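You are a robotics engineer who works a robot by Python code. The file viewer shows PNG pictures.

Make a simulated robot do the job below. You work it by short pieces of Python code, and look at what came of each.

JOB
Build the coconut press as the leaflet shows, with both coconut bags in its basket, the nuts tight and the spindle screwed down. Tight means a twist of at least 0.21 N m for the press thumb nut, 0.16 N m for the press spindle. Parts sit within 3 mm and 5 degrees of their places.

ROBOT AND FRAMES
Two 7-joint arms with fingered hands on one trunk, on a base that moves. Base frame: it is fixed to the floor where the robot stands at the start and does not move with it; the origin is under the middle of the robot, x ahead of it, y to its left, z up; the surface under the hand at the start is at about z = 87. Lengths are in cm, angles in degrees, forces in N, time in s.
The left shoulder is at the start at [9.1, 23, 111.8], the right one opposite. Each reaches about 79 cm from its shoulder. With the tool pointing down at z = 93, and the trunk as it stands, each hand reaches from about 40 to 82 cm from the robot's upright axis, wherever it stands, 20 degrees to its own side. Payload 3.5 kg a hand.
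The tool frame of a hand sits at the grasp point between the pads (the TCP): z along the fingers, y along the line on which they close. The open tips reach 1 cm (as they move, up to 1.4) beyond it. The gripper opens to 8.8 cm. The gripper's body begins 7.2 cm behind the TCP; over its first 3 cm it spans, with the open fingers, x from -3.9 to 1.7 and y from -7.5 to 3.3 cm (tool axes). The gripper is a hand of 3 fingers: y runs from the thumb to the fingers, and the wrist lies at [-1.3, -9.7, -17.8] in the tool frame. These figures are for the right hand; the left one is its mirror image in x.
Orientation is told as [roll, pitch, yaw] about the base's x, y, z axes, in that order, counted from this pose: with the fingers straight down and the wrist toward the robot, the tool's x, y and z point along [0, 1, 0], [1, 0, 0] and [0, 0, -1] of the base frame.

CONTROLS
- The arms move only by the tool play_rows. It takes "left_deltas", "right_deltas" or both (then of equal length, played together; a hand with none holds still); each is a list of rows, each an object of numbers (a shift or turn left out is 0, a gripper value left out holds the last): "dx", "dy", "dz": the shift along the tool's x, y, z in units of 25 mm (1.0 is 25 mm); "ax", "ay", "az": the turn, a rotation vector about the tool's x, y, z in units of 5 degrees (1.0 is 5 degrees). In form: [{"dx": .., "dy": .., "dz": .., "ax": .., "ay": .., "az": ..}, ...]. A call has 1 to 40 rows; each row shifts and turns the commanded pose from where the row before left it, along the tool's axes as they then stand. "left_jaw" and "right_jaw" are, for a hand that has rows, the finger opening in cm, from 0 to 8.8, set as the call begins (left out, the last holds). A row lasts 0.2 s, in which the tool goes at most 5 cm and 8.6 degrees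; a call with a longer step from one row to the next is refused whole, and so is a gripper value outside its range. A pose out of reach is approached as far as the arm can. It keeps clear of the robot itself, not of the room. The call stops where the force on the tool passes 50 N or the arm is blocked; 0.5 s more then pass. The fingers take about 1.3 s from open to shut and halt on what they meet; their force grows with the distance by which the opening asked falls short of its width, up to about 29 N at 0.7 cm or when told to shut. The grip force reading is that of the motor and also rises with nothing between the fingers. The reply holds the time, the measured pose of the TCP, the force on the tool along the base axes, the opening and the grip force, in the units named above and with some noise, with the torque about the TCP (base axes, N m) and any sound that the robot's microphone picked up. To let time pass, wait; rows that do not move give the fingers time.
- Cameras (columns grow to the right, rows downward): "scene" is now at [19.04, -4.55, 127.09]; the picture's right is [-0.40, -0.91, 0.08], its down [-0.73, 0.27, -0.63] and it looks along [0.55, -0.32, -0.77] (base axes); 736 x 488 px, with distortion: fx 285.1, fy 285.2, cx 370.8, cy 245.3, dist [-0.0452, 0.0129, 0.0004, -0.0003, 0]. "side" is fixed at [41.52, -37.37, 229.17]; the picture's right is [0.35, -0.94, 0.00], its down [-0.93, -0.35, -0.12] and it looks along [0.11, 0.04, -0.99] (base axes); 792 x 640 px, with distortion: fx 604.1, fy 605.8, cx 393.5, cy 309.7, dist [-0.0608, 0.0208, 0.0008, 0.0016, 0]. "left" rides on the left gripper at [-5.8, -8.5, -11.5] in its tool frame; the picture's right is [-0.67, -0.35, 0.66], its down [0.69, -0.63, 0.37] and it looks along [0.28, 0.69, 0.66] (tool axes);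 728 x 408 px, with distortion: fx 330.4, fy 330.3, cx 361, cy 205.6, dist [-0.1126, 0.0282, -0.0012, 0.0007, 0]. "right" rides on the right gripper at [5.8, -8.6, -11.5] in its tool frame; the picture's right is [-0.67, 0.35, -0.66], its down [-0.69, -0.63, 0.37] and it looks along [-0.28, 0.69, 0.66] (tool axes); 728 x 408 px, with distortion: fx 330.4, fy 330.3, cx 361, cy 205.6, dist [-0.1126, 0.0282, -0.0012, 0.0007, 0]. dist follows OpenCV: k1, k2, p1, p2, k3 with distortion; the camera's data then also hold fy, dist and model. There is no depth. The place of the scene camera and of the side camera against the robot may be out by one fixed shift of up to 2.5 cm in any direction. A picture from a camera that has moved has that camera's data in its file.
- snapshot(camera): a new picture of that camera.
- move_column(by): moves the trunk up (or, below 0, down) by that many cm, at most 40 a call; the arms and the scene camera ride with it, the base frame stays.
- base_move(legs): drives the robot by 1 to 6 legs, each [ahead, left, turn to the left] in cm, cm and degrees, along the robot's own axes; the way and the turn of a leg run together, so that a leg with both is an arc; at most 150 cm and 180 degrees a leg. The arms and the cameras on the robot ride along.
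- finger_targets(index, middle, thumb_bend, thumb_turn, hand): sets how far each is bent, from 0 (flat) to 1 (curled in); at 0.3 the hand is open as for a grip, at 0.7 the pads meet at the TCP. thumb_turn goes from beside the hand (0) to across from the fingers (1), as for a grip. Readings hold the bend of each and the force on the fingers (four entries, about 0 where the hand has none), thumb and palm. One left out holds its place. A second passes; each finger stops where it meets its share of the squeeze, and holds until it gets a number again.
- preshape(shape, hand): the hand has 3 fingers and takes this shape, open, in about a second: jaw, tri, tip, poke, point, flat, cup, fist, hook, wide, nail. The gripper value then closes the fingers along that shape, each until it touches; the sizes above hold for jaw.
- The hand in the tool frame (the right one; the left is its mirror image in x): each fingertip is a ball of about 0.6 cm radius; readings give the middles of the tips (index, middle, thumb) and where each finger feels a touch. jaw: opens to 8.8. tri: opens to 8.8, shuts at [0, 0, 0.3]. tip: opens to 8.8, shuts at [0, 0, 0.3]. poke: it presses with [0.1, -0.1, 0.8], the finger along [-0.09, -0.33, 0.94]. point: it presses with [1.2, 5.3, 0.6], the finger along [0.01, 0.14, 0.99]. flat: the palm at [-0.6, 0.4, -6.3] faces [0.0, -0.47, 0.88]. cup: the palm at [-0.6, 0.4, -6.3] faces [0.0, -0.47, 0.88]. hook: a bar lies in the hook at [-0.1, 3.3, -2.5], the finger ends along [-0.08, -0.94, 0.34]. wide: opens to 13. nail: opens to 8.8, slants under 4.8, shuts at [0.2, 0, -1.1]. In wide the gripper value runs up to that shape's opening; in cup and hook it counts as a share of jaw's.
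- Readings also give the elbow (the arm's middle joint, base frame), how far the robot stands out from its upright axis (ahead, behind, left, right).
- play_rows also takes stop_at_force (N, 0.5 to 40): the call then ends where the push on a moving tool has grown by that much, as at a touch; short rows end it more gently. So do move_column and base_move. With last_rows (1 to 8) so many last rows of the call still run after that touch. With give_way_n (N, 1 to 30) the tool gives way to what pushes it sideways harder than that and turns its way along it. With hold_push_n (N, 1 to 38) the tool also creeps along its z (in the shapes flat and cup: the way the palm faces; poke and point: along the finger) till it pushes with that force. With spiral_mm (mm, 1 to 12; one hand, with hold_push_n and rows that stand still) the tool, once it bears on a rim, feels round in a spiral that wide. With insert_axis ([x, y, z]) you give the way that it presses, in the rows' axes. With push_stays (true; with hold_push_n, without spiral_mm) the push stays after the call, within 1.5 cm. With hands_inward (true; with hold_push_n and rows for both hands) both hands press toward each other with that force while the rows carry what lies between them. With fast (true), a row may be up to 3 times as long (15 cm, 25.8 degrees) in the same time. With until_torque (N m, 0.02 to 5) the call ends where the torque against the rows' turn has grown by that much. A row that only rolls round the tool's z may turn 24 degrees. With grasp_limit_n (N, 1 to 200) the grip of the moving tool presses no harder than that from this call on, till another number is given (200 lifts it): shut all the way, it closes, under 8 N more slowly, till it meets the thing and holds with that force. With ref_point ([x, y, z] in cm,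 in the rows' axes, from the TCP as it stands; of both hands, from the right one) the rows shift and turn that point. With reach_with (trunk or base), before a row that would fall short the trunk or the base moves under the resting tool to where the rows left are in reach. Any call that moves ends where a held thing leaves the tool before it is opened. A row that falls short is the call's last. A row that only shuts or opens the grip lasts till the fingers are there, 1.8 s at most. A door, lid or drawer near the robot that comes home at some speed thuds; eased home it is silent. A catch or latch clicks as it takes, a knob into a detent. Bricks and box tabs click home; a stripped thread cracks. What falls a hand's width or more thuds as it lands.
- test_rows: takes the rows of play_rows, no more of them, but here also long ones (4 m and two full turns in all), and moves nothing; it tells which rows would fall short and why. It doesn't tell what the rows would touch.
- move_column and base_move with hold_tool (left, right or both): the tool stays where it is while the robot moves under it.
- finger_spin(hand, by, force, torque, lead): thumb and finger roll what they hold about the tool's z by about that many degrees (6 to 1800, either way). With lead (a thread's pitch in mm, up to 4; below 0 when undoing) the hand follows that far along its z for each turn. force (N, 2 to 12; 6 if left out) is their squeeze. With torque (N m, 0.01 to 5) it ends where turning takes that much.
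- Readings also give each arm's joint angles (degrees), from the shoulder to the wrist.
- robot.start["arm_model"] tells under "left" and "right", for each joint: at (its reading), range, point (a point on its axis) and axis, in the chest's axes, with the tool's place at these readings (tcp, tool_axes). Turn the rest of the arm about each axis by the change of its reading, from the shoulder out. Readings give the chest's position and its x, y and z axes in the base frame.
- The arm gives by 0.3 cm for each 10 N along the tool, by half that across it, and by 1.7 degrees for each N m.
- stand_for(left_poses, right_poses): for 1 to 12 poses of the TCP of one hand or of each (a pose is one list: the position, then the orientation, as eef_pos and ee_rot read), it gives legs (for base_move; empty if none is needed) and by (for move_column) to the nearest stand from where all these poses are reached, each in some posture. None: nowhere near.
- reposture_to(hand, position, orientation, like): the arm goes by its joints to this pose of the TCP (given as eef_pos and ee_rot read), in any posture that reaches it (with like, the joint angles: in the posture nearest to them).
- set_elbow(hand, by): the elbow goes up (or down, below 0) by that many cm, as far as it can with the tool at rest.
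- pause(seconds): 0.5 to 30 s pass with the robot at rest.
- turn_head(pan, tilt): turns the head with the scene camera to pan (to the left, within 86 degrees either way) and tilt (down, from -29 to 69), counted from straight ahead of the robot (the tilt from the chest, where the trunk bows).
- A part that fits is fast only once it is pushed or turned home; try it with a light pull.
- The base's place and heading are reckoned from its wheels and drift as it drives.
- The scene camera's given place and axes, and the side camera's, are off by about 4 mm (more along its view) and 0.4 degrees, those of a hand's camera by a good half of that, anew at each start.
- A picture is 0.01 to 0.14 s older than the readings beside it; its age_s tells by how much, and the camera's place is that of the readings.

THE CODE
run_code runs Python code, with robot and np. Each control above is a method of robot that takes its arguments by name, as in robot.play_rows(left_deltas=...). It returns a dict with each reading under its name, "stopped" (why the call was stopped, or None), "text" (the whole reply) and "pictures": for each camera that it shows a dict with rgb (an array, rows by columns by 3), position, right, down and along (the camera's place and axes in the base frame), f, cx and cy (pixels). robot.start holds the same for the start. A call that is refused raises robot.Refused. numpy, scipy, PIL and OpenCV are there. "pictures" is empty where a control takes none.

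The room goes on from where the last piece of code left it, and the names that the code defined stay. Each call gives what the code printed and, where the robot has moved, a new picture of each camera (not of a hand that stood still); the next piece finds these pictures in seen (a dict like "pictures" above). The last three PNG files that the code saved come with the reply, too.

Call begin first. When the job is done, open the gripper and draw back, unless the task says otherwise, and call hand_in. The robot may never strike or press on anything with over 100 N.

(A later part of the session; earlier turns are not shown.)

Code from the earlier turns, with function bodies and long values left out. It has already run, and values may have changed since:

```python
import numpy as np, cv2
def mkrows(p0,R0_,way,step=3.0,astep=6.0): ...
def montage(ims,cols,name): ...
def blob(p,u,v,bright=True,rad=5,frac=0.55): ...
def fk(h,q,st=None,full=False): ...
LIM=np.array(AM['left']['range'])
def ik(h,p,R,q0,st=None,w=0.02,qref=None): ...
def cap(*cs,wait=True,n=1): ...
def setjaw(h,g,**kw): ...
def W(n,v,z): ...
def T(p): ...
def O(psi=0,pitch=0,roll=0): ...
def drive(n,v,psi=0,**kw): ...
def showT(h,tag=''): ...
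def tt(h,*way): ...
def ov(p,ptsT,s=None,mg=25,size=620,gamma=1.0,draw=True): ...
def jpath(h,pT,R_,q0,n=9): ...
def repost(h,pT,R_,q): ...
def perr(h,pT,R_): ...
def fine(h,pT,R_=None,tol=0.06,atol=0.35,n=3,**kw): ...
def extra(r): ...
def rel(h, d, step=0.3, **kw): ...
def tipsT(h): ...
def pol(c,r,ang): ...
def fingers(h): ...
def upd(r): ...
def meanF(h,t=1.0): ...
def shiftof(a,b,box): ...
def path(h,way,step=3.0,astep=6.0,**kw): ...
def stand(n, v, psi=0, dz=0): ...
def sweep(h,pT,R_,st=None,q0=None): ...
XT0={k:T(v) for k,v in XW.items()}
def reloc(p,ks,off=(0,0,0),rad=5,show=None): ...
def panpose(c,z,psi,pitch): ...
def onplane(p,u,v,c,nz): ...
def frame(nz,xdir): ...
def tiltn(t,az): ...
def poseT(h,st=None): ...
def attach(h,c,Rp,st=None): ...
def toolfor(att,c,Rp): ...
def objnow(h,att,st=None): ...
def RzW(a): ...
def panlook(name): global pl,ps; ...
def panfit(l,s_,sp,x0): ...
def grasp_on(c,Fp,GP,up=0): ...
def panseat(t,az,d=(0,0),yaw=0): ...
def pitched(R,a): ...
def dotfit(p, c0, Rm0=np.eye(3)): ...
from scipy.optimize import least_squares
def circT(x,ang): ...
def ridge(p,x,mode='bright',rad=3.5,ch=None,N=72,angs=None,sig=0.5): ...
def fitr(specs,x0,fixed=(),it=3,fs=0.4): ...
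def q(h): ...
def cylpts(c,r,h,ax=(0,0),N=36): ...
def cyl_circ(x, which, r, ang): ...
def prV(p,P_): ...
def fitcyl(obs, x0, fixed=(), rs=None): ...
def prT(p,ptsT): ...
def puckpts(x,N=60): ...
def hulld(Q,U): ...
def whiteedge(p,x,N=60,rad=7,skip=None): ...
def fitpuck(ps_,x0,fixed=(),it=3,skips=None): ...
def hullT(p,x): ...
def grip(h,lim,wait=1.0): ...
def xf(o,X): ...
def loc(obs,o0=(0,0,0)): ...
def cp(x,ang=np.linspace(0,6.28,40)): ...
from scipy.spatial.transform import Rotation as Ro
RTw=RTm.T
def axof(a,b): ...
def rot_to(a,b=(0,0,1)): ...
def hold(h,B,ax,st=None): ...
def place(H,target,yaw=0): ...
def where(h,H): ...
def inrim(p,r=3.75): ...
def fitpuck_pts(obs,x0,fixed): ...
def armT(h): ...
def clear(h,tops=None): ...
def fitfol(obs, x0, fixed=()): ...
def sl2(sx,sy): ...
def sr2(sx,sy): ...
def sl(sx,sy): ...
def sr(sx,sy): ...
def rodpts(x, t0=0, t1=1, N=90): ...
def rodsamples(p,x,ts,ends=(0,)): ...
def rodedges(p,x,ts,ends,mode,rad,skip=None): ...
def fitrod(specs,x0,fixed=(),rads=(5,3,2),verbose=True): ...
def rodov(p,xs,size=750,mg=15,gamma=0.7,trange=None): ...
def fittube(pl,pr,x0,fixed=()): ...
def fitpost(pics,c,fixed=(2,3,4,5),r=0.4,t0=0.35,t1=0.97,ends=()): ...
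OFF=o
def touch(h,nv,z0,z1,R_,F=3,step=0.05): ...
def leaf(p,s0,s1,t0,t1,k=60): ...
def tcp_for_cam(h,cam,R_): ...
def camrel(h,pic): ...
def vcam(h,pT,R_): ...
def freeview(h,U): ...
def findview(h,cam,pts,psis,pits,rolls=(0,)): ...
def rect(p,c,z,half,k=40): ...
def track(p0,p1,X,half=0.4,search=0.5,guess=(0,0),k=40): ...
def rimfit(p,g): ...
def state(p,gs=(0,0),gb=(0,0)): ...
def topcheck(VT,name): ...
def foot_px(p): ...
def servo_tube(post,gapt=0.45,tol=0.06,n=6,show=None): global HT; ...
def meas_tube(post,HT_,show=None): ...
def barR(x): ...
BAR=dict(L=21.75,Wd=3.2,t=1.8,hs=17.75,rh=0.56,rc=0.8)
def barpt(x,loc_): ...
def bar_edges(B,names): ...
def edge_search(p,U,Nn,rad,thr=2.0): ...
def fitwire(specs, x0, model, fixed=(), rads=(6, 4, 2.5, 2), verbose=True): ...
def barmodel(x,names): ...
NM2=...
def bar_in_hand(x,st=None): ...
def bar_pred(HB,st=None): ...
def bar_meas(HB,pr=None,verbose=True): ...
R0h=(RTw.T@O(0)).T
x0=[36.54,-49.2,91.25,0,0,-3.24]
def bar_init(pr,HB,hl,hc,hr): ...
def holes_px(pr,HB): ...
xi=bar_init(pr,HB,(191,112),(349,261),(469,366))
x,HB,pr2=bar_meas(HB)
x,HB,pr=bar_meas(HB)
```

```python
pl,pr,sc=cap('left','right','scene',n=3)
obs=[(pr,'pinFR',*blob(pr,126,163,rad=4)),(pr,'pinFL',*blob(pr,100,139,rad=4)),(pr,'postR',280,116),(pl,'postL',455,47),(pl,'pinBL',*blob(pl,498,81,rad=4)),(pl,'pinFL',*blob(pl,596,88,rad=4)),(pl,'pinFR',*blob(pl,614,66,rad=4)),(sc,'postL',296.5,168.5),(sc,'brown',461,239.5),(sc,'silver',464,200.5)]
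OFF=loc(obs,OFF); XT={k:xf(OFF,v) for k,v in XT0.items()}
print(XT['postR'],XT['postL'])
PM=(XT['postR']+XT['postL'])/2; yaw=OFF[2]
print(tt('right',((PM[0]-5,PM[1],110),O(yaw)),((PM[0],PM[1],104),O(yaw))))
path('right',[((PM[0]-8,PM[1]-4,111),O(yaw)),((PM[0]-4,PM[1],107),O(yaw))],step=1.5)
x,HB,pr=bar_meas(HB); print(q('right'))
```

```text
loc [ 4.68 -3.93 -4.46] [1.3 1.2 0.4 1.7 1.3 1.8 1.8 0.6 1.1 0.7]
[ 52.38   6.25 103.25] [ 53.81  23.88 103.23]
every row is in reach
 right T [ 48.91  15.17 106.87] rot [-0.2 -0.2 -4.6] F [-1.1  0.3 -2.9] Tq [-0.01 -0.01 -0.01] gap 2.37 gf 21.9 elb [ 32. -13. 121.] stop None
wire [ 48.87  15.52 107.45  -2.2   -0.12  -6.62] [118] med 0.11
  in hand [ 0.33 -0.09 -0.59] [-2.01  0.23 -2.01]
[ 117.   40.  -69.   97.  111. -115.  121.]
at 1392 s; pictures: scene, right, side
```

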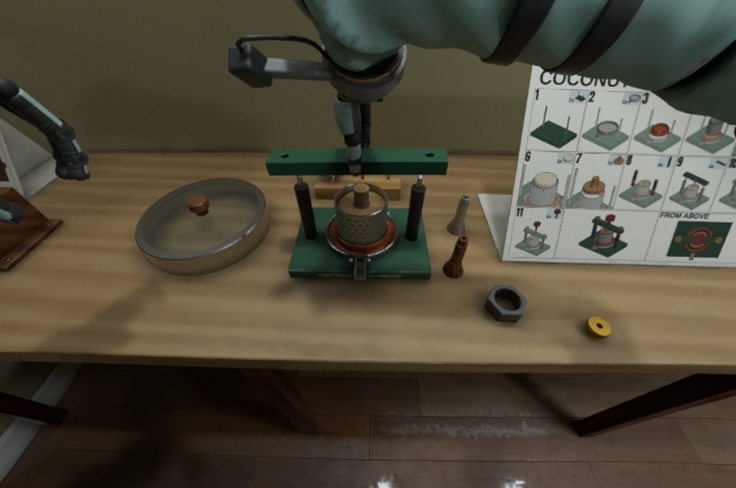

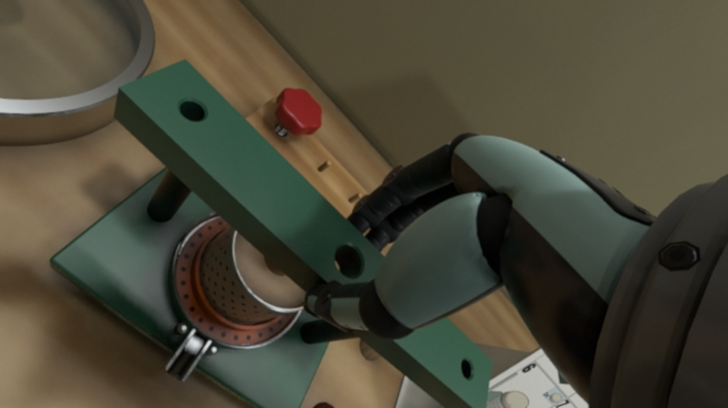

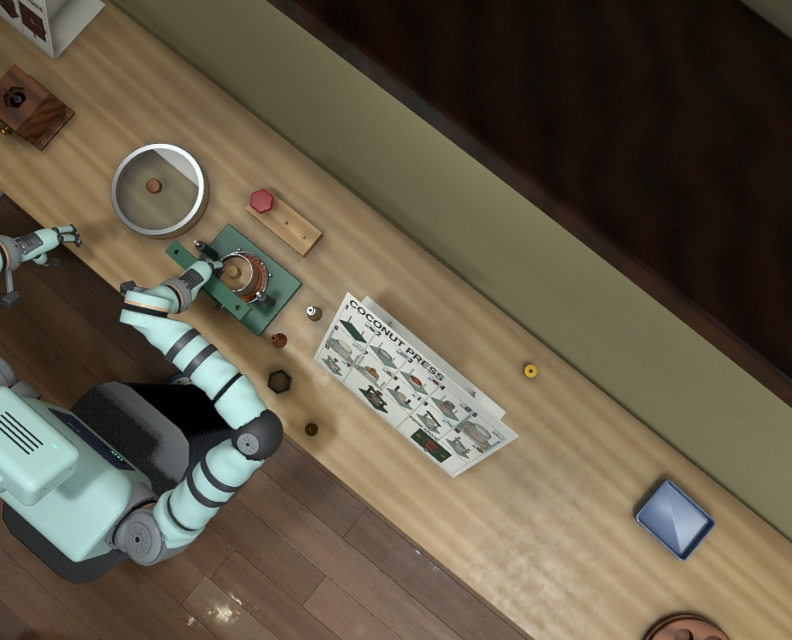

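```python
pL,pR=XT['postL'].copy(),XT['postR'].copy()
pts=np.array([pL,pR,pL-[0,0,6],pR-[0,0,6],*barpt([PM[0],PM[1],105.3,0,0,yaw],[[a,b,0] for a in(-1.6,1.6) for b in(-11,11)])])
for cam in [(48,44,108),(45,43,108),(46,46,110),(42,42,110)]:
    o=findview('left',cam,pts,range(-110,11,10),range(-50,11,10),(-20,0,20))
    k=0
    for sc_,ps_,pi_,ro,a in o:
        d=np.hypot(a[0]-pL[0],max(0,a[1]-pL[1]-2))
        if sc_<15: break
        if a[2]<98 or d<6: continue
        qq,e=ik('left',W(*a),O(ps_,pi_,ro),q('left'))
        if e>0.1: continue
        J=fk('left',qq,full=True)[2]
        print(cam,sc_,ps_,pi_,ro,a,round(d,1),qq.round(0),'elb',T(J[3]).round(0),'wr',T(J[5]).round(0)); k+=1
        if k>3: break
```

```text
(48, 44, 108) 86 -50 -50 -20 [ 59.   33.3 106.3] 9.1 [ 112.   79. -113.   86.   29.   51.   60.] elb [ 27.  61. 119.] wr [ 53.  52. 109.]
(48, 44, 108) 68 -90 -50 20 [ 57.4  31.8 108.8] 6.9 [ 114.   79. -111.   87.   20.   57.   41.] elb [ 27.  61. 120.] wr [ 53.  51. 112.]
(48, 44, 108) 66 -70 -50 0 [ 58.3  32.6 107.1] 8.1 [ 115.   78. -114.   86.   23.   54.   52.] elb [ 27.  61. 119.] wr [ 53.  52. 111.]
(48, 44, 108) 65 -50 -40 -20 [ 58.6  33.7 103.7] 9.2 [ 119.   77. -124.   86.   25.   50.   68.] elb [ 27.  60. 120.] wr [ 53.  52. 110.]
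(45, 43, 108) 70 -80 -50 20 [ 56.4  32.6 108.8] 7.2 [ 115.   87. -110.   99.   31.   40.   39.] elb [ 24.  64. 120.] wr [ 48.  51. 112.]
(45, 43, 108) 69 -60 -50 0 [ 57.2  33.5 107.1] 8.3 [ 115.   86. -112.   99.   35.   37.   48.] elb [ 24.  64. 120.] wr [ 48.  51. 111.]
(45, 43, 108) 56 -40 -50 -20 [ 57.7  34.4 106.3] 9.4 [ 110.   87. -109.   99.   43.   35.   53.] elb [ 24.  64. 118.] wr [ 48.  52. 109.]
(45, 43, 108) 52 -50 -40 -20 [ 55.6  32.7 103.7] 7.1 [ 121.   81. -124.   95.   27.   44.   67.] elb [ 25.  62. 121.] wr [ 50.  51. 110.]
(46, 46, 110) 90 -50 -40 -20 [ 56.6  35.7 105.7] 10.2 [ 124.   82. -127.   90.   21.   51.   71.] elb [ 25.  62. 122.] wr [ 51.  54. 112.]
(46, 46, 110) 84 -50 -50 -20 [ 57.   35.3 108.3] 9.9 [ 116.   84. -115.   90.   26.   52.   63.] elb [ 24.  63. 120.] wr [ 51.  54. 111.]
(46, 46, 110) 80 -90 -50 20 [ 55.4  33.8 110.8] 8.1 [ 118.   85. -113.   91.   17.   58.   44.] elb [ 24.  63. 120.] wr [ 51.  53. 114.]
(46, 46, 110) 72 -60 -50 0 [ 58.2  36.5 109.1] 11.5 [ 120.   87. -117.   93.   28.   43.   54.] elb [ 23.  64. 120.] wr [ 49.  54. 113.]
(42, 42, 110) 61 -40 -50 -20 [ 54.7  33.4 108.3] 7.6 [ 114.   92. -109.  108.   46.   29.   53.] elb [ 21.  65. 119.] wr [ 45.  51. 111.]
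(42, 42, 110) 58 -70 -50 20 [ 55.   33.7 110.8] 7.9 [ 118.   94. -107.  111.   46.   22.   34.] elb [ 20.  66. 120.] wr [ 44.  50. 114.]
(42, 42, 110) 53 -60 -50 0 [ 54.2  32.5 109.1] 6.6 [ 120.   91. -113.  107.   37.   31.   50.] elb [ 22.  65. 120.] wr [ 45.  50. 113.]
(42, 42, 110) 43 -50 -50 0 [ 55.6  34.8 109.1] 9.1 [ 116.   94. -107.  111.   53.   19.   41.] elb [ 20.  66. 120.] wr [ 44.  51. 113.]
at 1392 s; pictures: none, as the robot has not moved
```

```python
setjaw('left',0.6)
path('left',[((46,44,114),O(-20,-10))],step=2.5,astep=5)
qb=jpath('left',(56,41,112),O(-60,-50,0),[120,87,-117,93,28,43,54])
```

```text
left T [ 45.84  44.19 113.96] rot [  0.1 -10.  -20.1] F [0.5 0.4 0.8] Tq [ 0.    0.02 -0.01] gap 0.56 gf 0.3 elb [ 13.  67. 122.] stop None
[138.5 106.7 -98.1 119.6 118.5 -72.4  48. ] [ 124.16   93.5  -120.26   92.88   18.79   48.75   60.73] 0.0
0.0 [ 45.64  44.5  114.25] [  0. -10. -20.] elb [ 13.  68. 122.]
0.12 [ 50.42  44.52 115.52] [ -4. -20. -15.] elb [ 14.  67. 122.]
0.25 [ 54.46  44.69 116.94] [ -7. -30. -13.] elb [ 15.  67. 122.]
0.38 [ 57.49  44.69 118.21] [ -8. -39. -14.] elb [ 16.  67. 122.]
0.5 [ 59.39  44.3  118.97] [ -8. -47. -18.] elb [ 16.  67. 122.]
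0.62 [ 60.13  43.47 118.86] [ -6. -52. -26.] elb [ 17.  66. 122.]
0.75 [ 59.76  42.41 117.65] [ -2. -55. -38.] elb [ 18.  66. 122.]
0.88 [ 58.35  41.44 115.29] [  1. -54. -50.] elb [ 19.  66. 122.]
1.0 [ 56.  41. 112.] [  0. -50. -60.] elb [ 20.  65. 122.]
at 1394 s; pictures: scene, left, side
```

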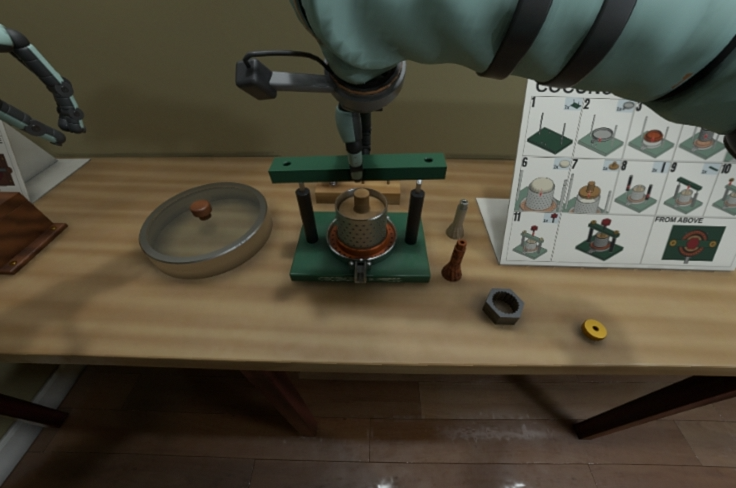

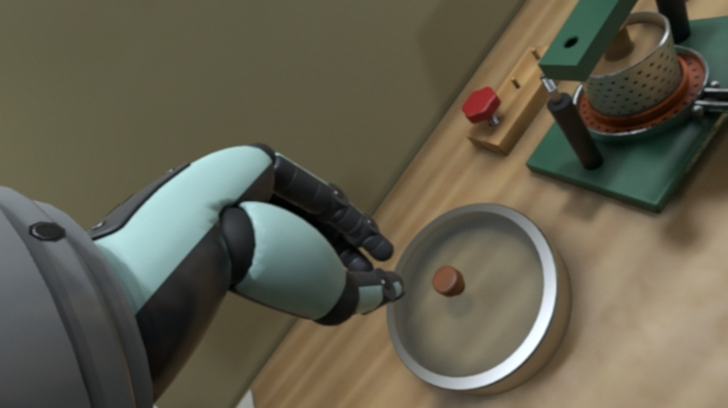

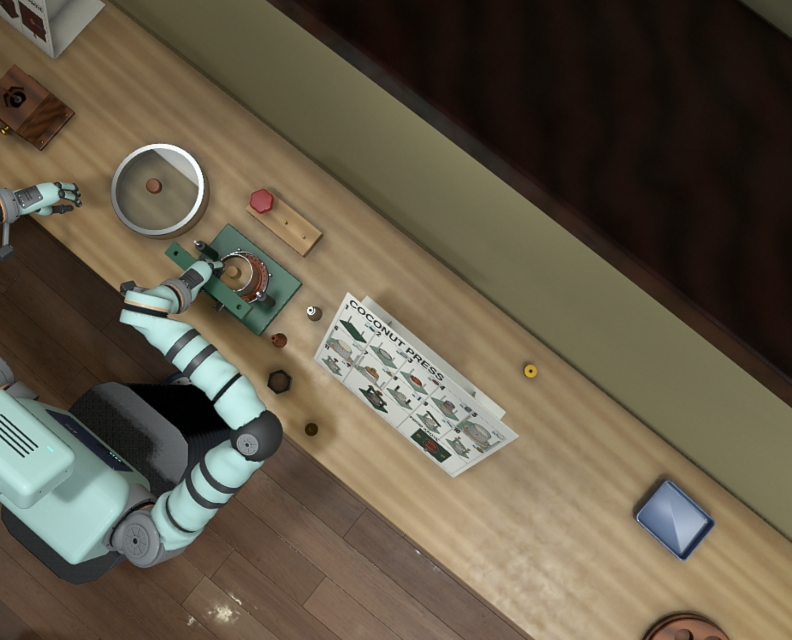

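```python
repost('left',(56,41,112),O(-60,-50,0),qb)
path('left',[((58.5,36.5,107.0),O(-60,-50,0))],step=1.5)
def bar_tool(HB,xb):
    Rb=barR(xb); R=Rb@HB['R'].T; return np.array(xb[:3])-R@HB['p'],RTw@R
x,HB,pr=bar_meas(HB)
a,R_=bar_tool(HB,[PM[0],PM[1],103.25+1.73+1.5,0,0,yaw]); print(a)
path('right',[(a+[0,0,0.8],R_),(a,R_)],step=0.5,astep=1)
x,HB,pr=bar_meas(HB)
pl=cap('left',n=3)
```

```text
left T [ 56.06  41.05 112.03] rot [  0.1 -49.9 -60.2] F [ 0.7  0.3 -0.7] Tq [-0.01  0.02  0.  ] gap 0.55 gf 0.0 elb [ 19.  65. 121.] stop None
[121.3, 94.6, -116.4, 93.2, 16.5, 48.5, 62.4]
 left T [ 58.46  36.57 106.97] rot [  0.1 -50.  -60. ] F [-0.1 -0.4  0.5] Tq [-0.03 -0.02  0.01] gap 0.55 gf 0.0 elb [ 23.  64. 120.] stop None
wire [ 48.88  15.43 107.46  -2.36  -0.11  -5.94] [117] med 0.11
  in hand [ 0.24 -0.08 -0.6 ] [-2.16  0.22 -1.34]
[ 53.16  14.84 105.88]
 right T [ 53.27  14.75 106.  ] rot [ 2.   0.2 -3.1] F [ 0.5  0.4 -3.4] Tq [0.04 0.   0.01] gap 2.36 gf 22.4 elb [ 33. -13. 118.] stop None
wire [ 53.18  14.82 106.4    0.1    0.39  -3.36] [123] med 0.1
  in hand [ 0.07 -0.1  -0.39] [-1.9   0.19 -0.27]
at 1403 s; pictures: scene, right, left, side
```

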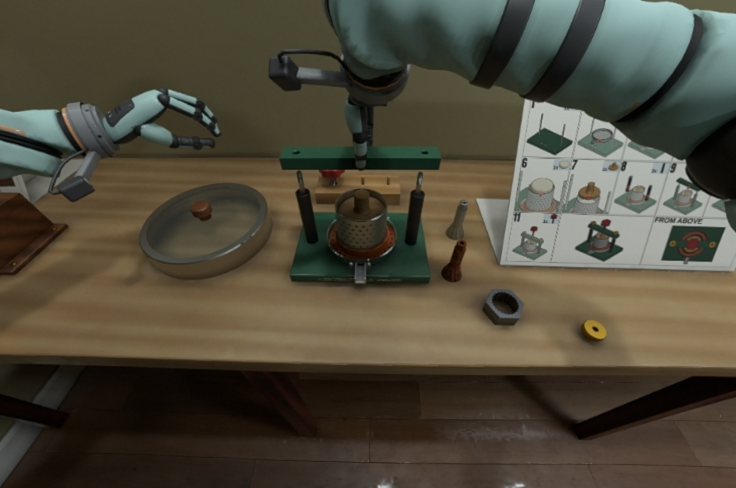

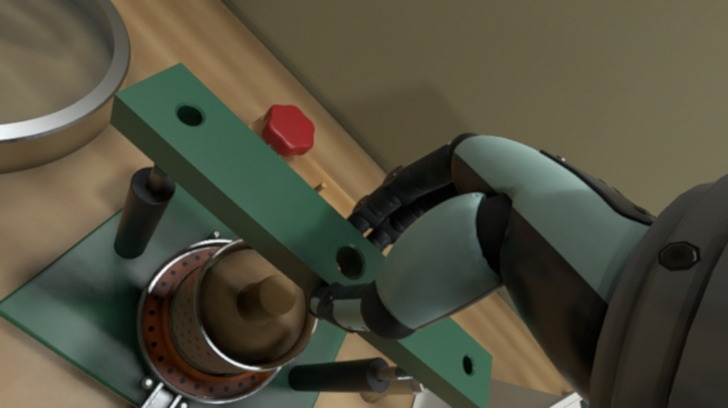

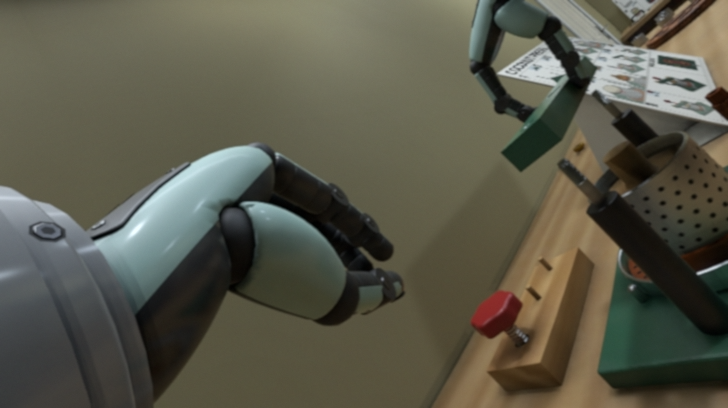

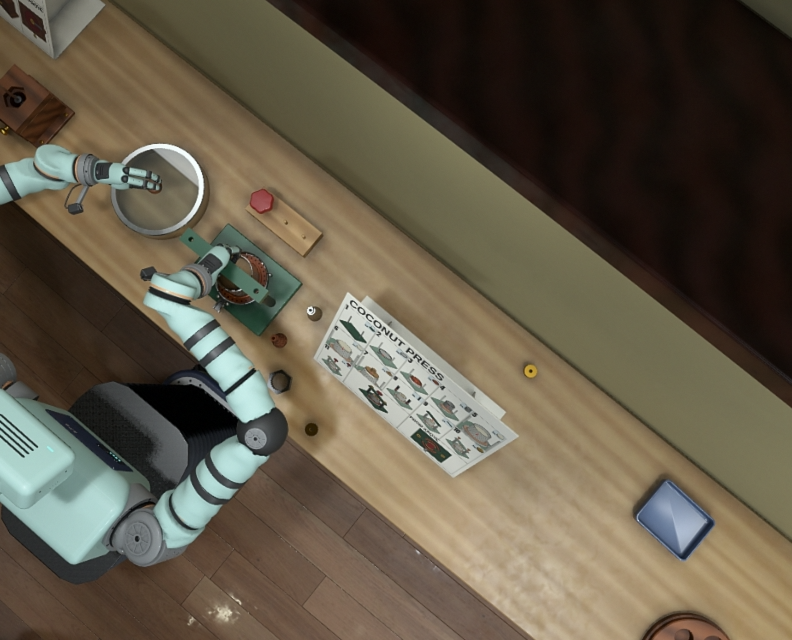

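```python
def camcorr(p,c,about):
    d=dict(p); Rr=Ro.from_rotvec(c[3:6],degrees=True).as_matrix(); A=W(*about)
    d['position']=A+Rr@(p['position']-A)+W(*c[:3])
    for k in('right','down','along'): d[k]=Rr@p[k]
    return d
def cylsil(p,c,r,z0,z1,n,sides=(-1,1)):
    cam=T(p['position']); d=np.array(c[:2])-cam[:2]; D=np.linalg.norm(d); u=d/D; w=np.array([-u[1],u[0]]); s=r/D; out=[]
    for sg in sides:
        o=np.array(c[:2])+r*(-u*s+sg*w*np.sqrt(1-s*s))
        out+=[(o[0],o[1],z) for z in np.linspace(z0,z1,n)]
    out=np.array(out); return out,np.tile([0,0,1.],(len(out),1))
def cylcap(p,c,r,z,a0,a1,n):
    cam=T(p['position']); d=np.array(c[:2])-cam[:2]; b=np.arctan2(d[1],d[0]); a=b+np.radians(np.linspace(a0,a1,n))  # 0 = far side
    return np.stack([c[0]+r*np.cos(a),c[1]+r*np.sin(a),z+0*a],1),np.stack([-np.sin(a),np.cos(a),0*a],1)
def jmodel(p,x,els):
    # x: bar6, postL2, postR2, zsp, spL d2, spR d2, cam6
    Ps=[];Ts=[]
    for e in els:
        if e[0]=='bar': a,b=barmodel(x[:6],e[1])
        else:
            c=x[6:8] if e[1]=='L' else x[8:10]; ds=x[11:13] if e[1]=='L' else x[13:15]
            if e[0]=='post': a,b=cylsil(p,c,0.39,x[10]+e[2],x[10]+e[3],e[4],*e[5:])
            if e[0]=='sp': a,b=cylsil(p,c+ds,1.075,x[10]+e[2],x[10]+e[3],e[4],*e[5:])
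            if e[0]=='spcap': a,b=cylcap(p,c+ds,1.075,x[10],*e[2:])
            if e[0]=='spfoot': a,b=cylcap(p,c+ds,1.075,x[10]-10.57,*e[2:])
        Ps.append(a);Ts.append(b)
    return np.vstack(Ps),np.vstack(Ts)
def jfit(specs,x0,rads=(6,4,2.5,2),verbose=True):
    x=np.array(x0,float)
    def samp(p,els,x):
        if p['h']=='left': p=camcorr(p,x[15:21],[PM[0],PM[1],103])
        P_,Tn=jmodel(p,x,els); U=prT(p,P_); t=prT(p,P_+Tn*0.01)-U; t/=np.linalg.norm(t,axis=1)[:,None]
        return U,np.stack([t[:,1],-t[:,0]],1)
    for rad in rads:
        E=[edge_search(p,*samp(p,els,x),rad*k) for p,els,k in specs]
        def res(xx):
            o=[]
            for (p,els,k),(e,ok) in zip(specs,E):
                U,Nn=samp(p,els,xx); d=((e-U)*Nn).sum(1)[ok]; o.append(np.sign(d)*0.4*np.sqrt(np.log1p((d/0.4)**2)))
            o+=[xx[11:15]/0.03*0.3,xx[15:18]/0.3*0.3,xx[18:21]/0.4*0.3,[(xx[10]-99.6)/0.15*0.3,(np.linalg.norm(xx[6:8]-xx[8:10])-BAR['hs'])/0.03*0.3]]
            return np.concatenate(o)
        r=least_squares(res,x+1e-4); x=r.x
    hb=barpt(x,[[0,BAR['hs']/2,-BAR['t']],[0,-BAR['hs']/2,-BAR['t']]])
    off=hb-np.array([[*x[6:8],x[10]+3.62],[*x[8:10],x[10]+3.62]])
    if verbose: print('bar',np.round(x[:6],2),'posts',np.round(x[6:11],2),'sp',np.round(x[11:15],2),'cam',np.round(x[15:],2),[f'{ok.sum()}/{len(ok)}' for e,ok in E],'med',round(float(np.median(np.abs(r.fun))),2))
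    if verbose: print('   hole-post L',np.round(off[0],2),'R',np.round(off[1],2))
    return x,off
def jshow(specs,x,name,size=850):
    ims=[]
    for p,els,k in specs:
        pp=camcorr(p,x[15:21],[PM[0],PM[1],103]) if p['h']=='left' else p
        ims.append(ov(pp,jmodel(pp,x,els)[0],size=size,gamma=0.7,mg=12))
    montage(ims,2,name)
ELR=[('bar',NM2+[('bf',0.45,0.47)]),('sp','L',-8.5,-0.3,12),('spcap','L',95,265,10),('spfoot','L',120,240,7),('post','L',0.3,1.0,4),('sp','R',-9,-0.3,12),('spcap','R',110,250,8),('spfoot','R',120,240,7),('post','R',0.8,2.2,6)]
ELL=[('bar',['tl','bl','vfl','vbl',('tf',0.02,0.4),('bf',0.02,0.42),('bf',0.6,0.95),('tb',0.02,0.35)]),('sp','L',-8,-0.3,12),('spcap','L',130,230,6),('post','L',0.7,3.3,10),('sp','R',-2,-0.2,4),('post','R',0.6,3.0,8)]
xj=np.r_[x,pL[:2],pR[:2],99.6,np.zeros(10)]
sp=[(pr,ELR,1),(pl,ELL,0.7)]
jshow(sp,xj,'cb_7.png')
xj,off=jfit(sp,xj,rads=(9,7,5,3,2))
jshow(sp,xj,'cb_8.png')
```

```text
bar [ 53.19  14.83 106.39   0.07   0.32  -3.39] posts [53.76 23.91 52.4   6.22 99.59] sp [ 0.01  0.06 -0.03 -0.02] cam [-0.05  0.1   0.25  0.12 -0.06  0.05] ['221/231', '153/168'] med 0.19
   hole-post L [-0.06 -0.24  1.47] R [ 0.26 -0.24  1.45]
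at 1403 s; pictures: cb_7.png, cb_8.png
```

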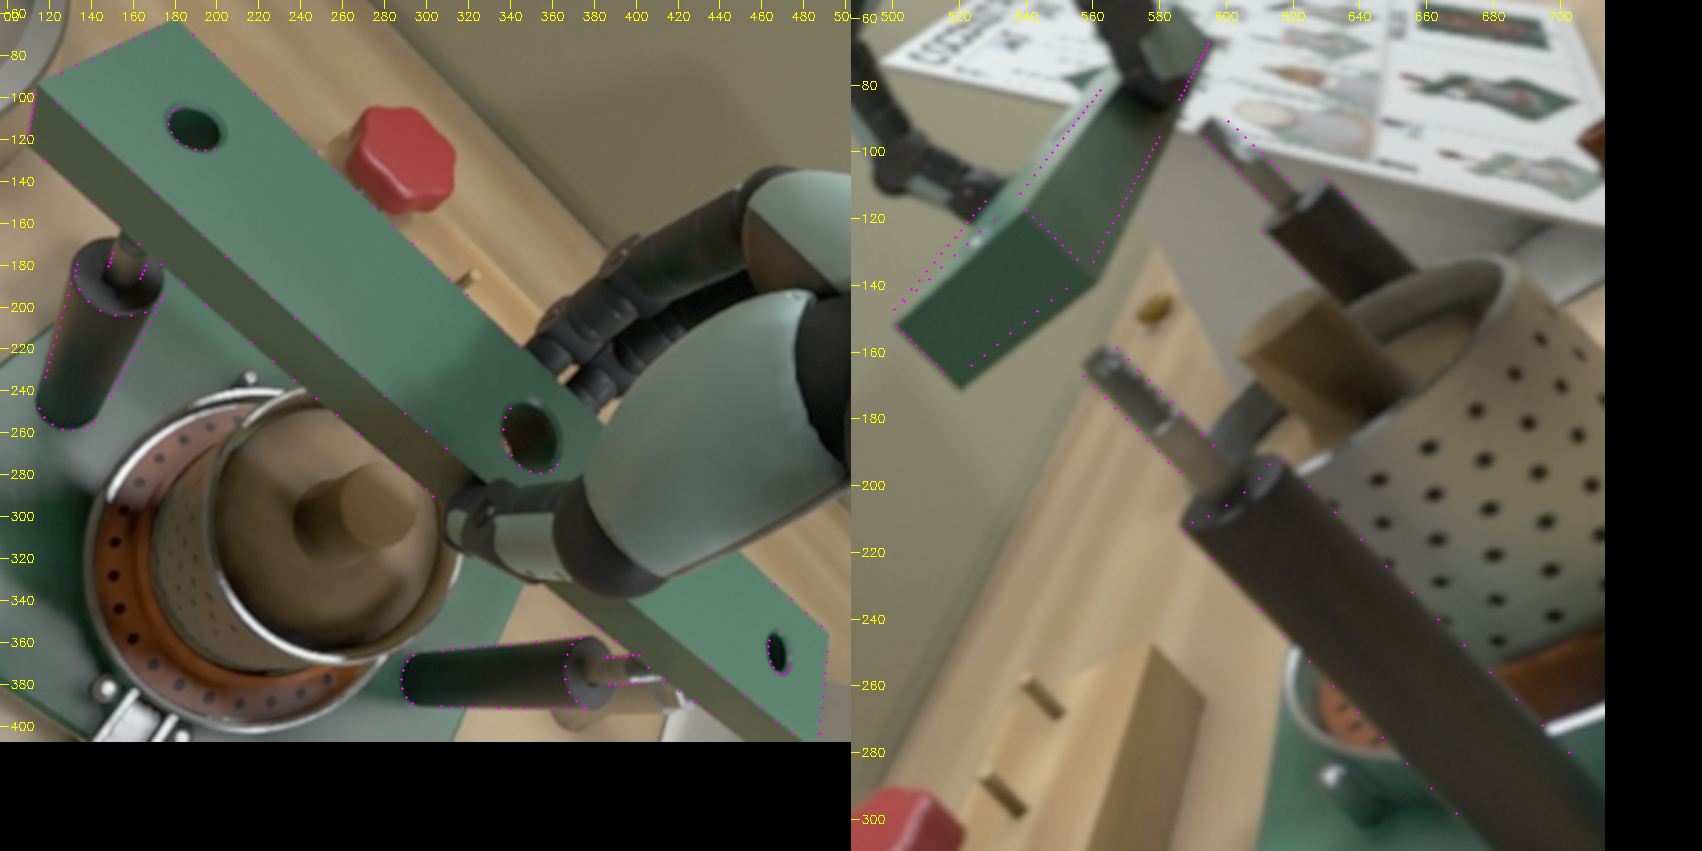

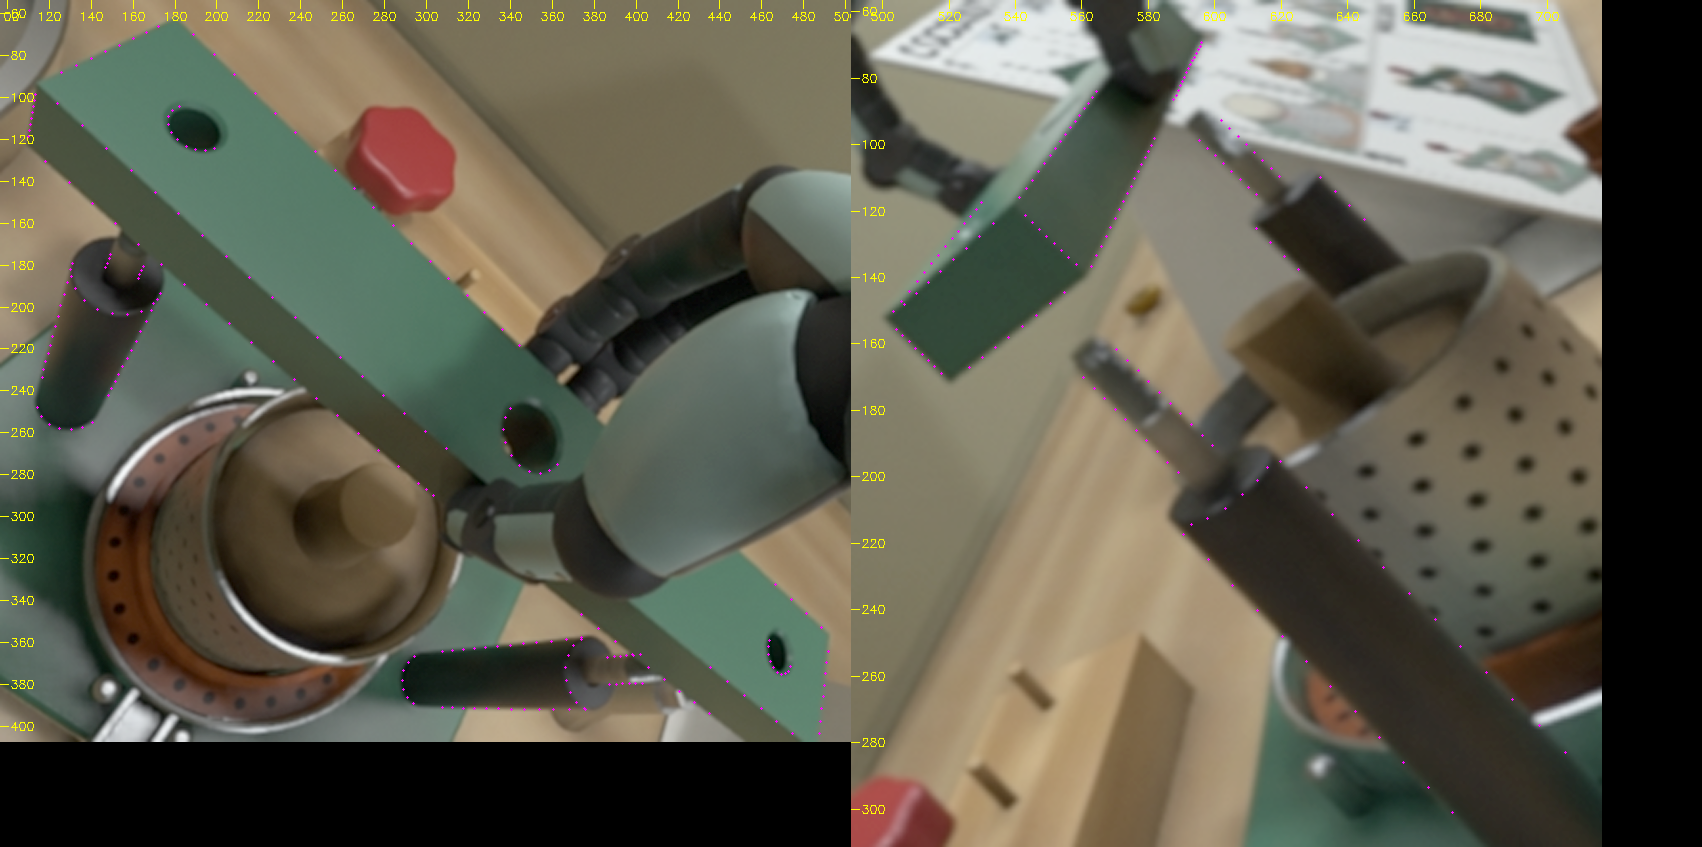

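```python
def bar_look(show=None):
    global xj,HB
    pl,pr=cap('left','right',n=3)
    x,HB,_=bar_meas(HB,pr,verbose=False)
    x0=xj.copy(); x0[:6]=x
    sp=[(pr,ELR,1),(pl,ELL,0.7)]
    xj,off=jfit(sp,x0,rads=(5,3,2))
    if show: jshow(sp,xj,show)
    return off
def bar_move(d,rv,step=0.15,astep=0.4,**kw):
    # shift (T) and turn (rotvec deg, T) about the bar's centre
    p,R=poseT('right'); Rr=Ro.from_rotvec(rv,degrees=True).as_matrix(); c=p+R@HB['p']
    p1=c+Rr@(p-c)+np.array(d)
    rows=mkrows(W(*p),RTw@R,[(W(*p1),RTw@Rr@R)],step,astep); assert len(rows)<=40
    r=upd(robot.play_rows(right_deltas=rows,**kw)); extra(r); showT('right'); return r
def bar_step(off,gap,roll=0,g=1.0,**kw):
    m=off.mean(0); dyaw=np.degrees((off[0,0]-off[1,0])/BAR['hs'])
    e=np.array([roll-xj[3],-xj[4],0]); e[np.abs(e)<0.3]=0
    return bar_move([-m[0]*g,-m[1]*g,gap-m[2]],[e[0],e[1],dyaw*g],**kw)
bar_step(off,0.8); off=bar_look()
for k in range(4):
    bar_step(off,0.4); off=bar_look()
    if np.abs(off[:,:2]).max()<0.05: break
off=bar_look('cb_9.png')
```

```text
right T [ 53.1   14.96 105.4 ] rot [ 2.4 -0.2 -4.1] F [ 0.2  0.4 -3.7] Tq [-0.01  0.02  0.03] gap 2.36 gf 22.5 elb [ 33. -13. 118.] stop None
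bar [ 53.1   15.05 105.83   0.29  -0.01  -4.37] posts [53.83 23.91 52.47  6.23 99.62] sp [ 0.    0.07 -0.04 -0.03] cam [0.02 0.11 0.3  0.08 0.03 0.06] ['215/231', '154/168'] med 0.19
   hole-post L [-0.05 -0.02  0.9 ] R [-0.04 -0.    0.82]
 right T [ 53.28  15.02 104.83] rot [ 2.4 -0.2 -4.1] F [-0.   0.7 -3.5] Tq [-0.01 -0.    0.  ] gap 2.36 gf 22.2 elb [ 33. -13. 118.] stop None
bar [ 53.01  15.07 105.27   0.38  -0.11  -4.26] posts [53.7  23.88 52.41  6.2  99.58] sp [ 0.01  0.05 -0.08 -0.04] cam [-0.06  0.01  0.22  0.2   0.01  0.29] ['211/231', '151/168'] med 0.19
   hole-post L [-0.02  0.04  0.39] R [-0.05  0.05  0.28]
 right T [ 53.18  14.9  104.95] rot [ 1.9 -0.2 -3.9] F [-0.3  0.5 -3.3] Tq [ 0.03 -0.04  0.02] gap 2.36 gf 21.5 elb [ 33. -13. 118.] stop None
bar [ 53.06  15.03 105.44  -0.16  -0.06  -4.31] posts [53.73 23.94 52.44  6.28 99.7 ] sp [ 0.01  0.06 -0.09 -0.04] cam [-0.02  0.06  0.32  0.33  0.09  0.28] ['211/231', '153/168'] med 0.2
   hole-post L [-0.   -0.08  0.37] R [-0.05 -0.08  0.42]
 right T [ 53.23  15.03 105.  ] rot [ 1.8 -0.2 -3.9] F [ 0.2 -0.5 -2.1] Tq [-0.01 -0.04  0.01] gap 2.36 gf 21.9 elb [ 33. -13. 118.] stop None
bar [ 53.21  15.18 105.44  -0.11   0.04  -4.28] posts [53.8  23.99 52.45  6.3  99.68] sp [ 0.    0.05 -0.03 -0.02] cam [0.   0.15 0.33 0.17 0.02 0.13] ['213/231', '151/168'] med 0.19
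   hole-post L [0.07 0.03 0.4 ] R [0.09 0.04 0.43]
 right T [ 53.23  15.03 105.  ] rot [ 1.7 -0.1 -4.1] F [ 0.7  0.  -2.8] Tq [-0.03 -0.02  0.02] gap 2.36 gf 21.9 elb [ 33. -13. 118.] stop None
bar [ 53.21  15.18 105.44  -0.12   0.06  -4.29] posts [53.79 23.98 52.45  6.3  99.69] sp [ 0.01  0.05 -0.03 -0.02] cam [0.01 0.14 0.33 0.19 0.05 0.11] ['213/231', '150/168'] med 0.19
   hole-post L [0.08 0.03 0.39] R [0.1  0.04 0.42]
bar [ 53.21  15.18 105.44  -0.11   0.04  -4.29] posts [53.79 23.98 52.45  6.3  99.69] sp [ 0.01  0.05 -0.03 -0.01] cam [0.02 0.11 0.32 0.22 0.1  0.11] ['213/231', '150/168'] med 0.2
   hole-post L [0.08 0.03 0.38] R [0.1  0.04 0.42]
at 1410 s; pictures: scene, right, side, cb_9.png
```

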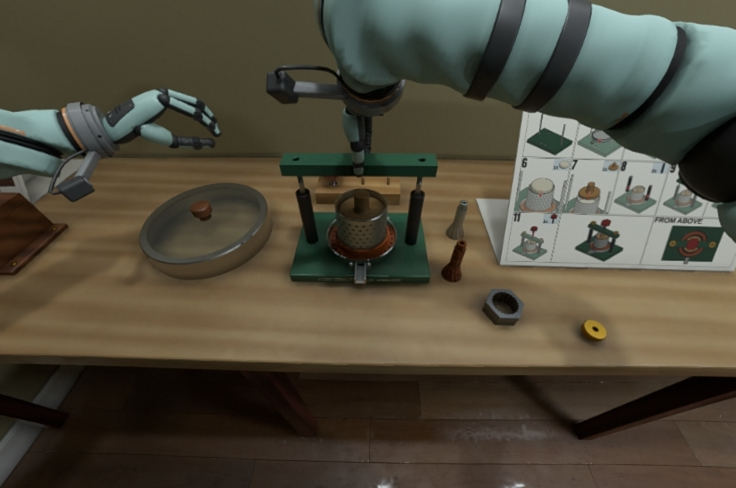

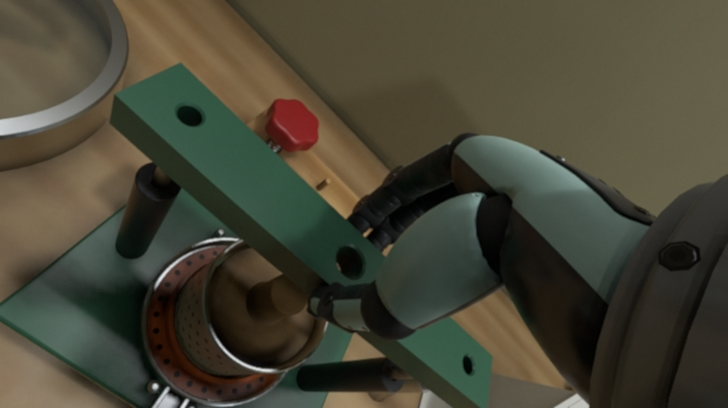

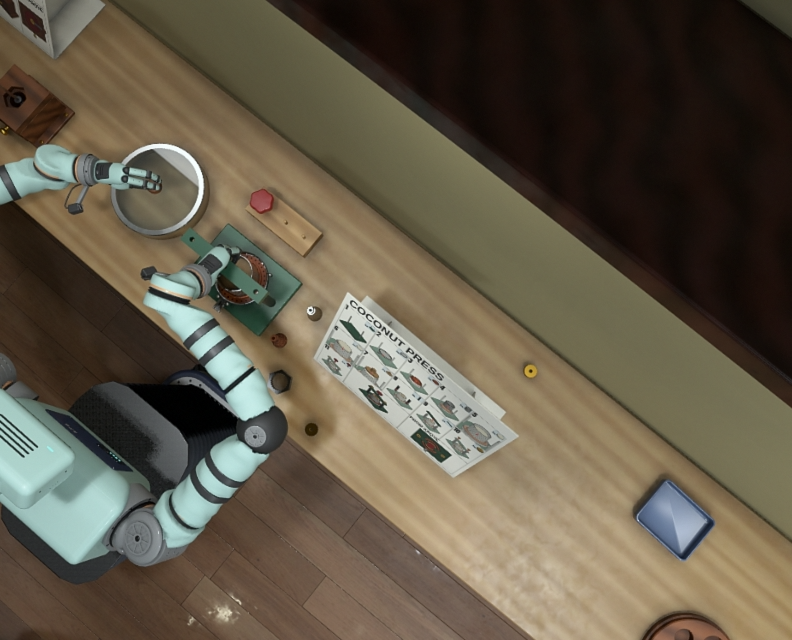

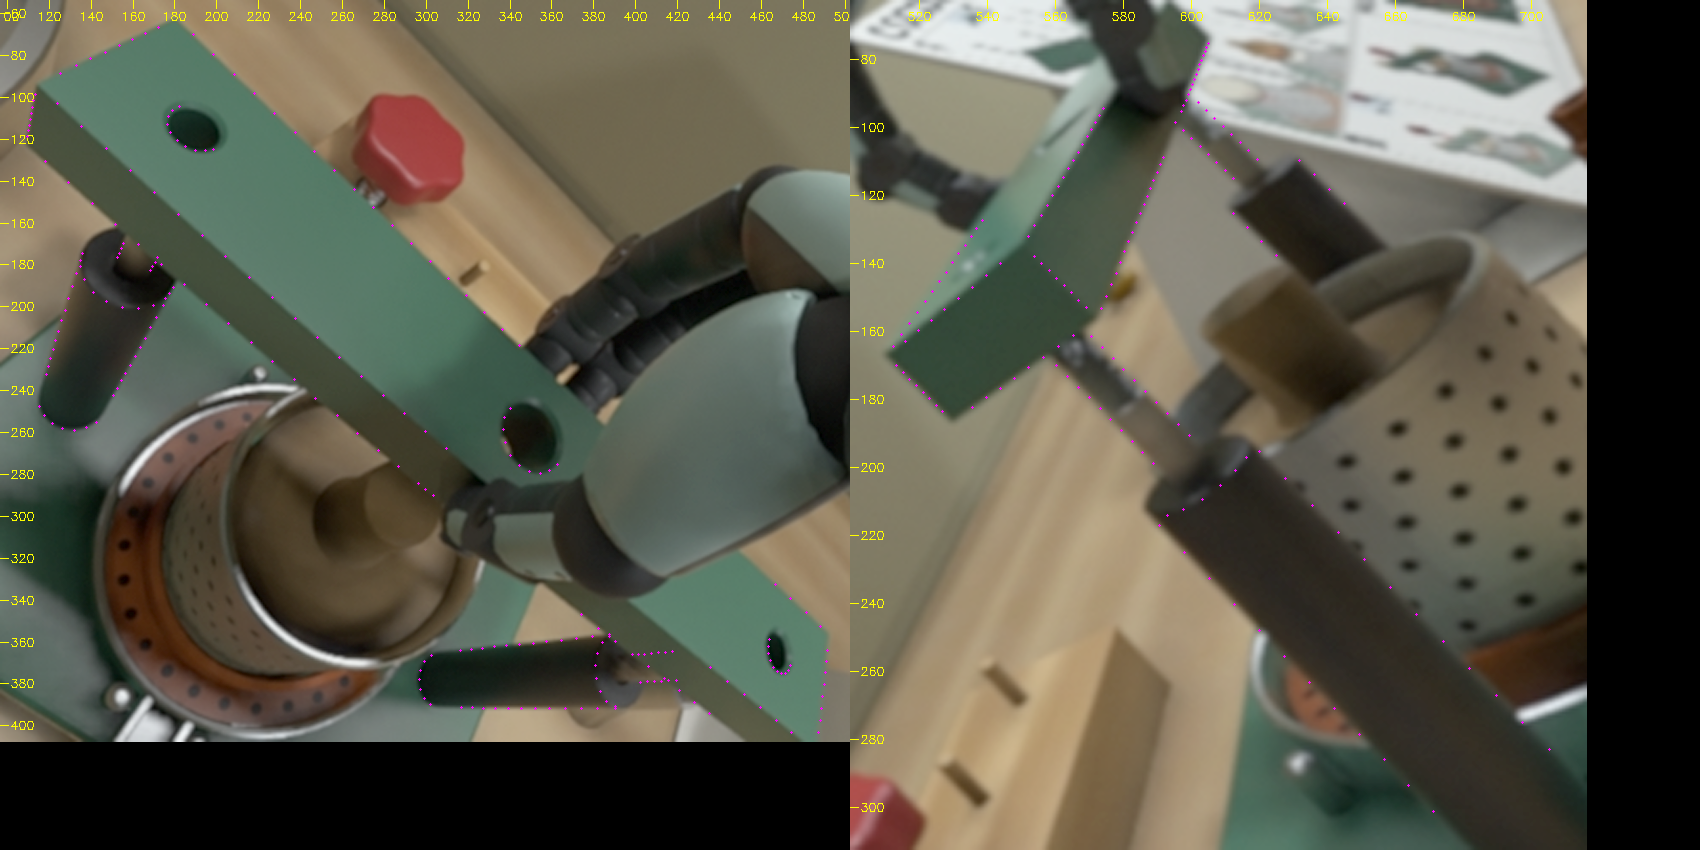

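```python
ELR=[('bar',NM2+[('bf',0.45,0.47)]),('sp','L',-8.5,-0.5,12),('spcap','L',110,250,10),('spfoot','L',120,240,7),('sp','R',-9,-0.6,12),('spcap','R',120,240,8),('spfoot','R',120,240,7)]
ELL=[('bar',['tl','bl','vfl','vbl',('tf',0.02,0.4),('bf',0.02,0.42),('bf',0.6,0.95),('tb',0.02,0.35)]),('sp','L',-8,-0.3,12),('spcap','L',130,230,6),('post','L',0.7,2.3,10),('sp','R',-2,-0.2,4),('post','R',0.6,1.8,6)]
r=bar_move([-0.04,-0.01,-0.25],[0,0,0],step=0.04,stop_at_force=3.5); off=bar_look()
if np.abs(off[:,:2]).max()<0.1:
    m=off.mean(0)
    r=bar_move([-m[0]*0.5,-m[1]*0.5,-0.6],[0,0,0],step=0.04,stop_at_force=3.5); off=bar_look('cb_10.png'); print(meanF('right'))
```

```text
right T [ 53.09  15.12 104.68] rot [ 1.7 -0.1 -4.1] F [-0.6  0.2 -3. ] Tq [-0.01 -0.01  0.01] gap 2.36 gf 22.0 elb [ 33. -12. 118.] stop None
bar [ 53.1   15.05 105.11  -0.21  -0.1   -4.3 ] posts [53.78 23.86 52.44  6.16 99.64] sp [ 0.02  0.04 -0.03 -0.03] cam [ 0.   -0.02  0.27  0.09  0.01  0.09] ['201/211', '148/164'] med 0.19
   hole-post L [-0.02  0.02  0.09] R [-0.01  0.05  0.16]
 right T [ 53.15  15.03 104.  ] rot [ 1.8 -0.1 -4. ] F [ 0.8 -1.9 -3.6] Tq [-0.04 -0.01 -0.01] gap 2.36 gf 21.8 elb [ 33. -13. 118.] stop None
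bar [ 53.08  15.23 104.48  -1.04   0.04  -4.41] posts [53.77 23.99 52.44  6.31 99.68] sp [ 0.01  0.02 -0.04 -0.01] cam [0.01 0.05 0.27 0.22 0.21 0.08] ['198/211', '152/164'] med 0.19
   hole-post L [-0.01  0.04 -0.71] R [-0.04  0.05 -0.39]
(array([ 1.06, -2.6 , -4.1 ]), array([-0.04, -0.01,  0.01]))
at 1417 s; pictures: scene, right, side, cb_10.png
```

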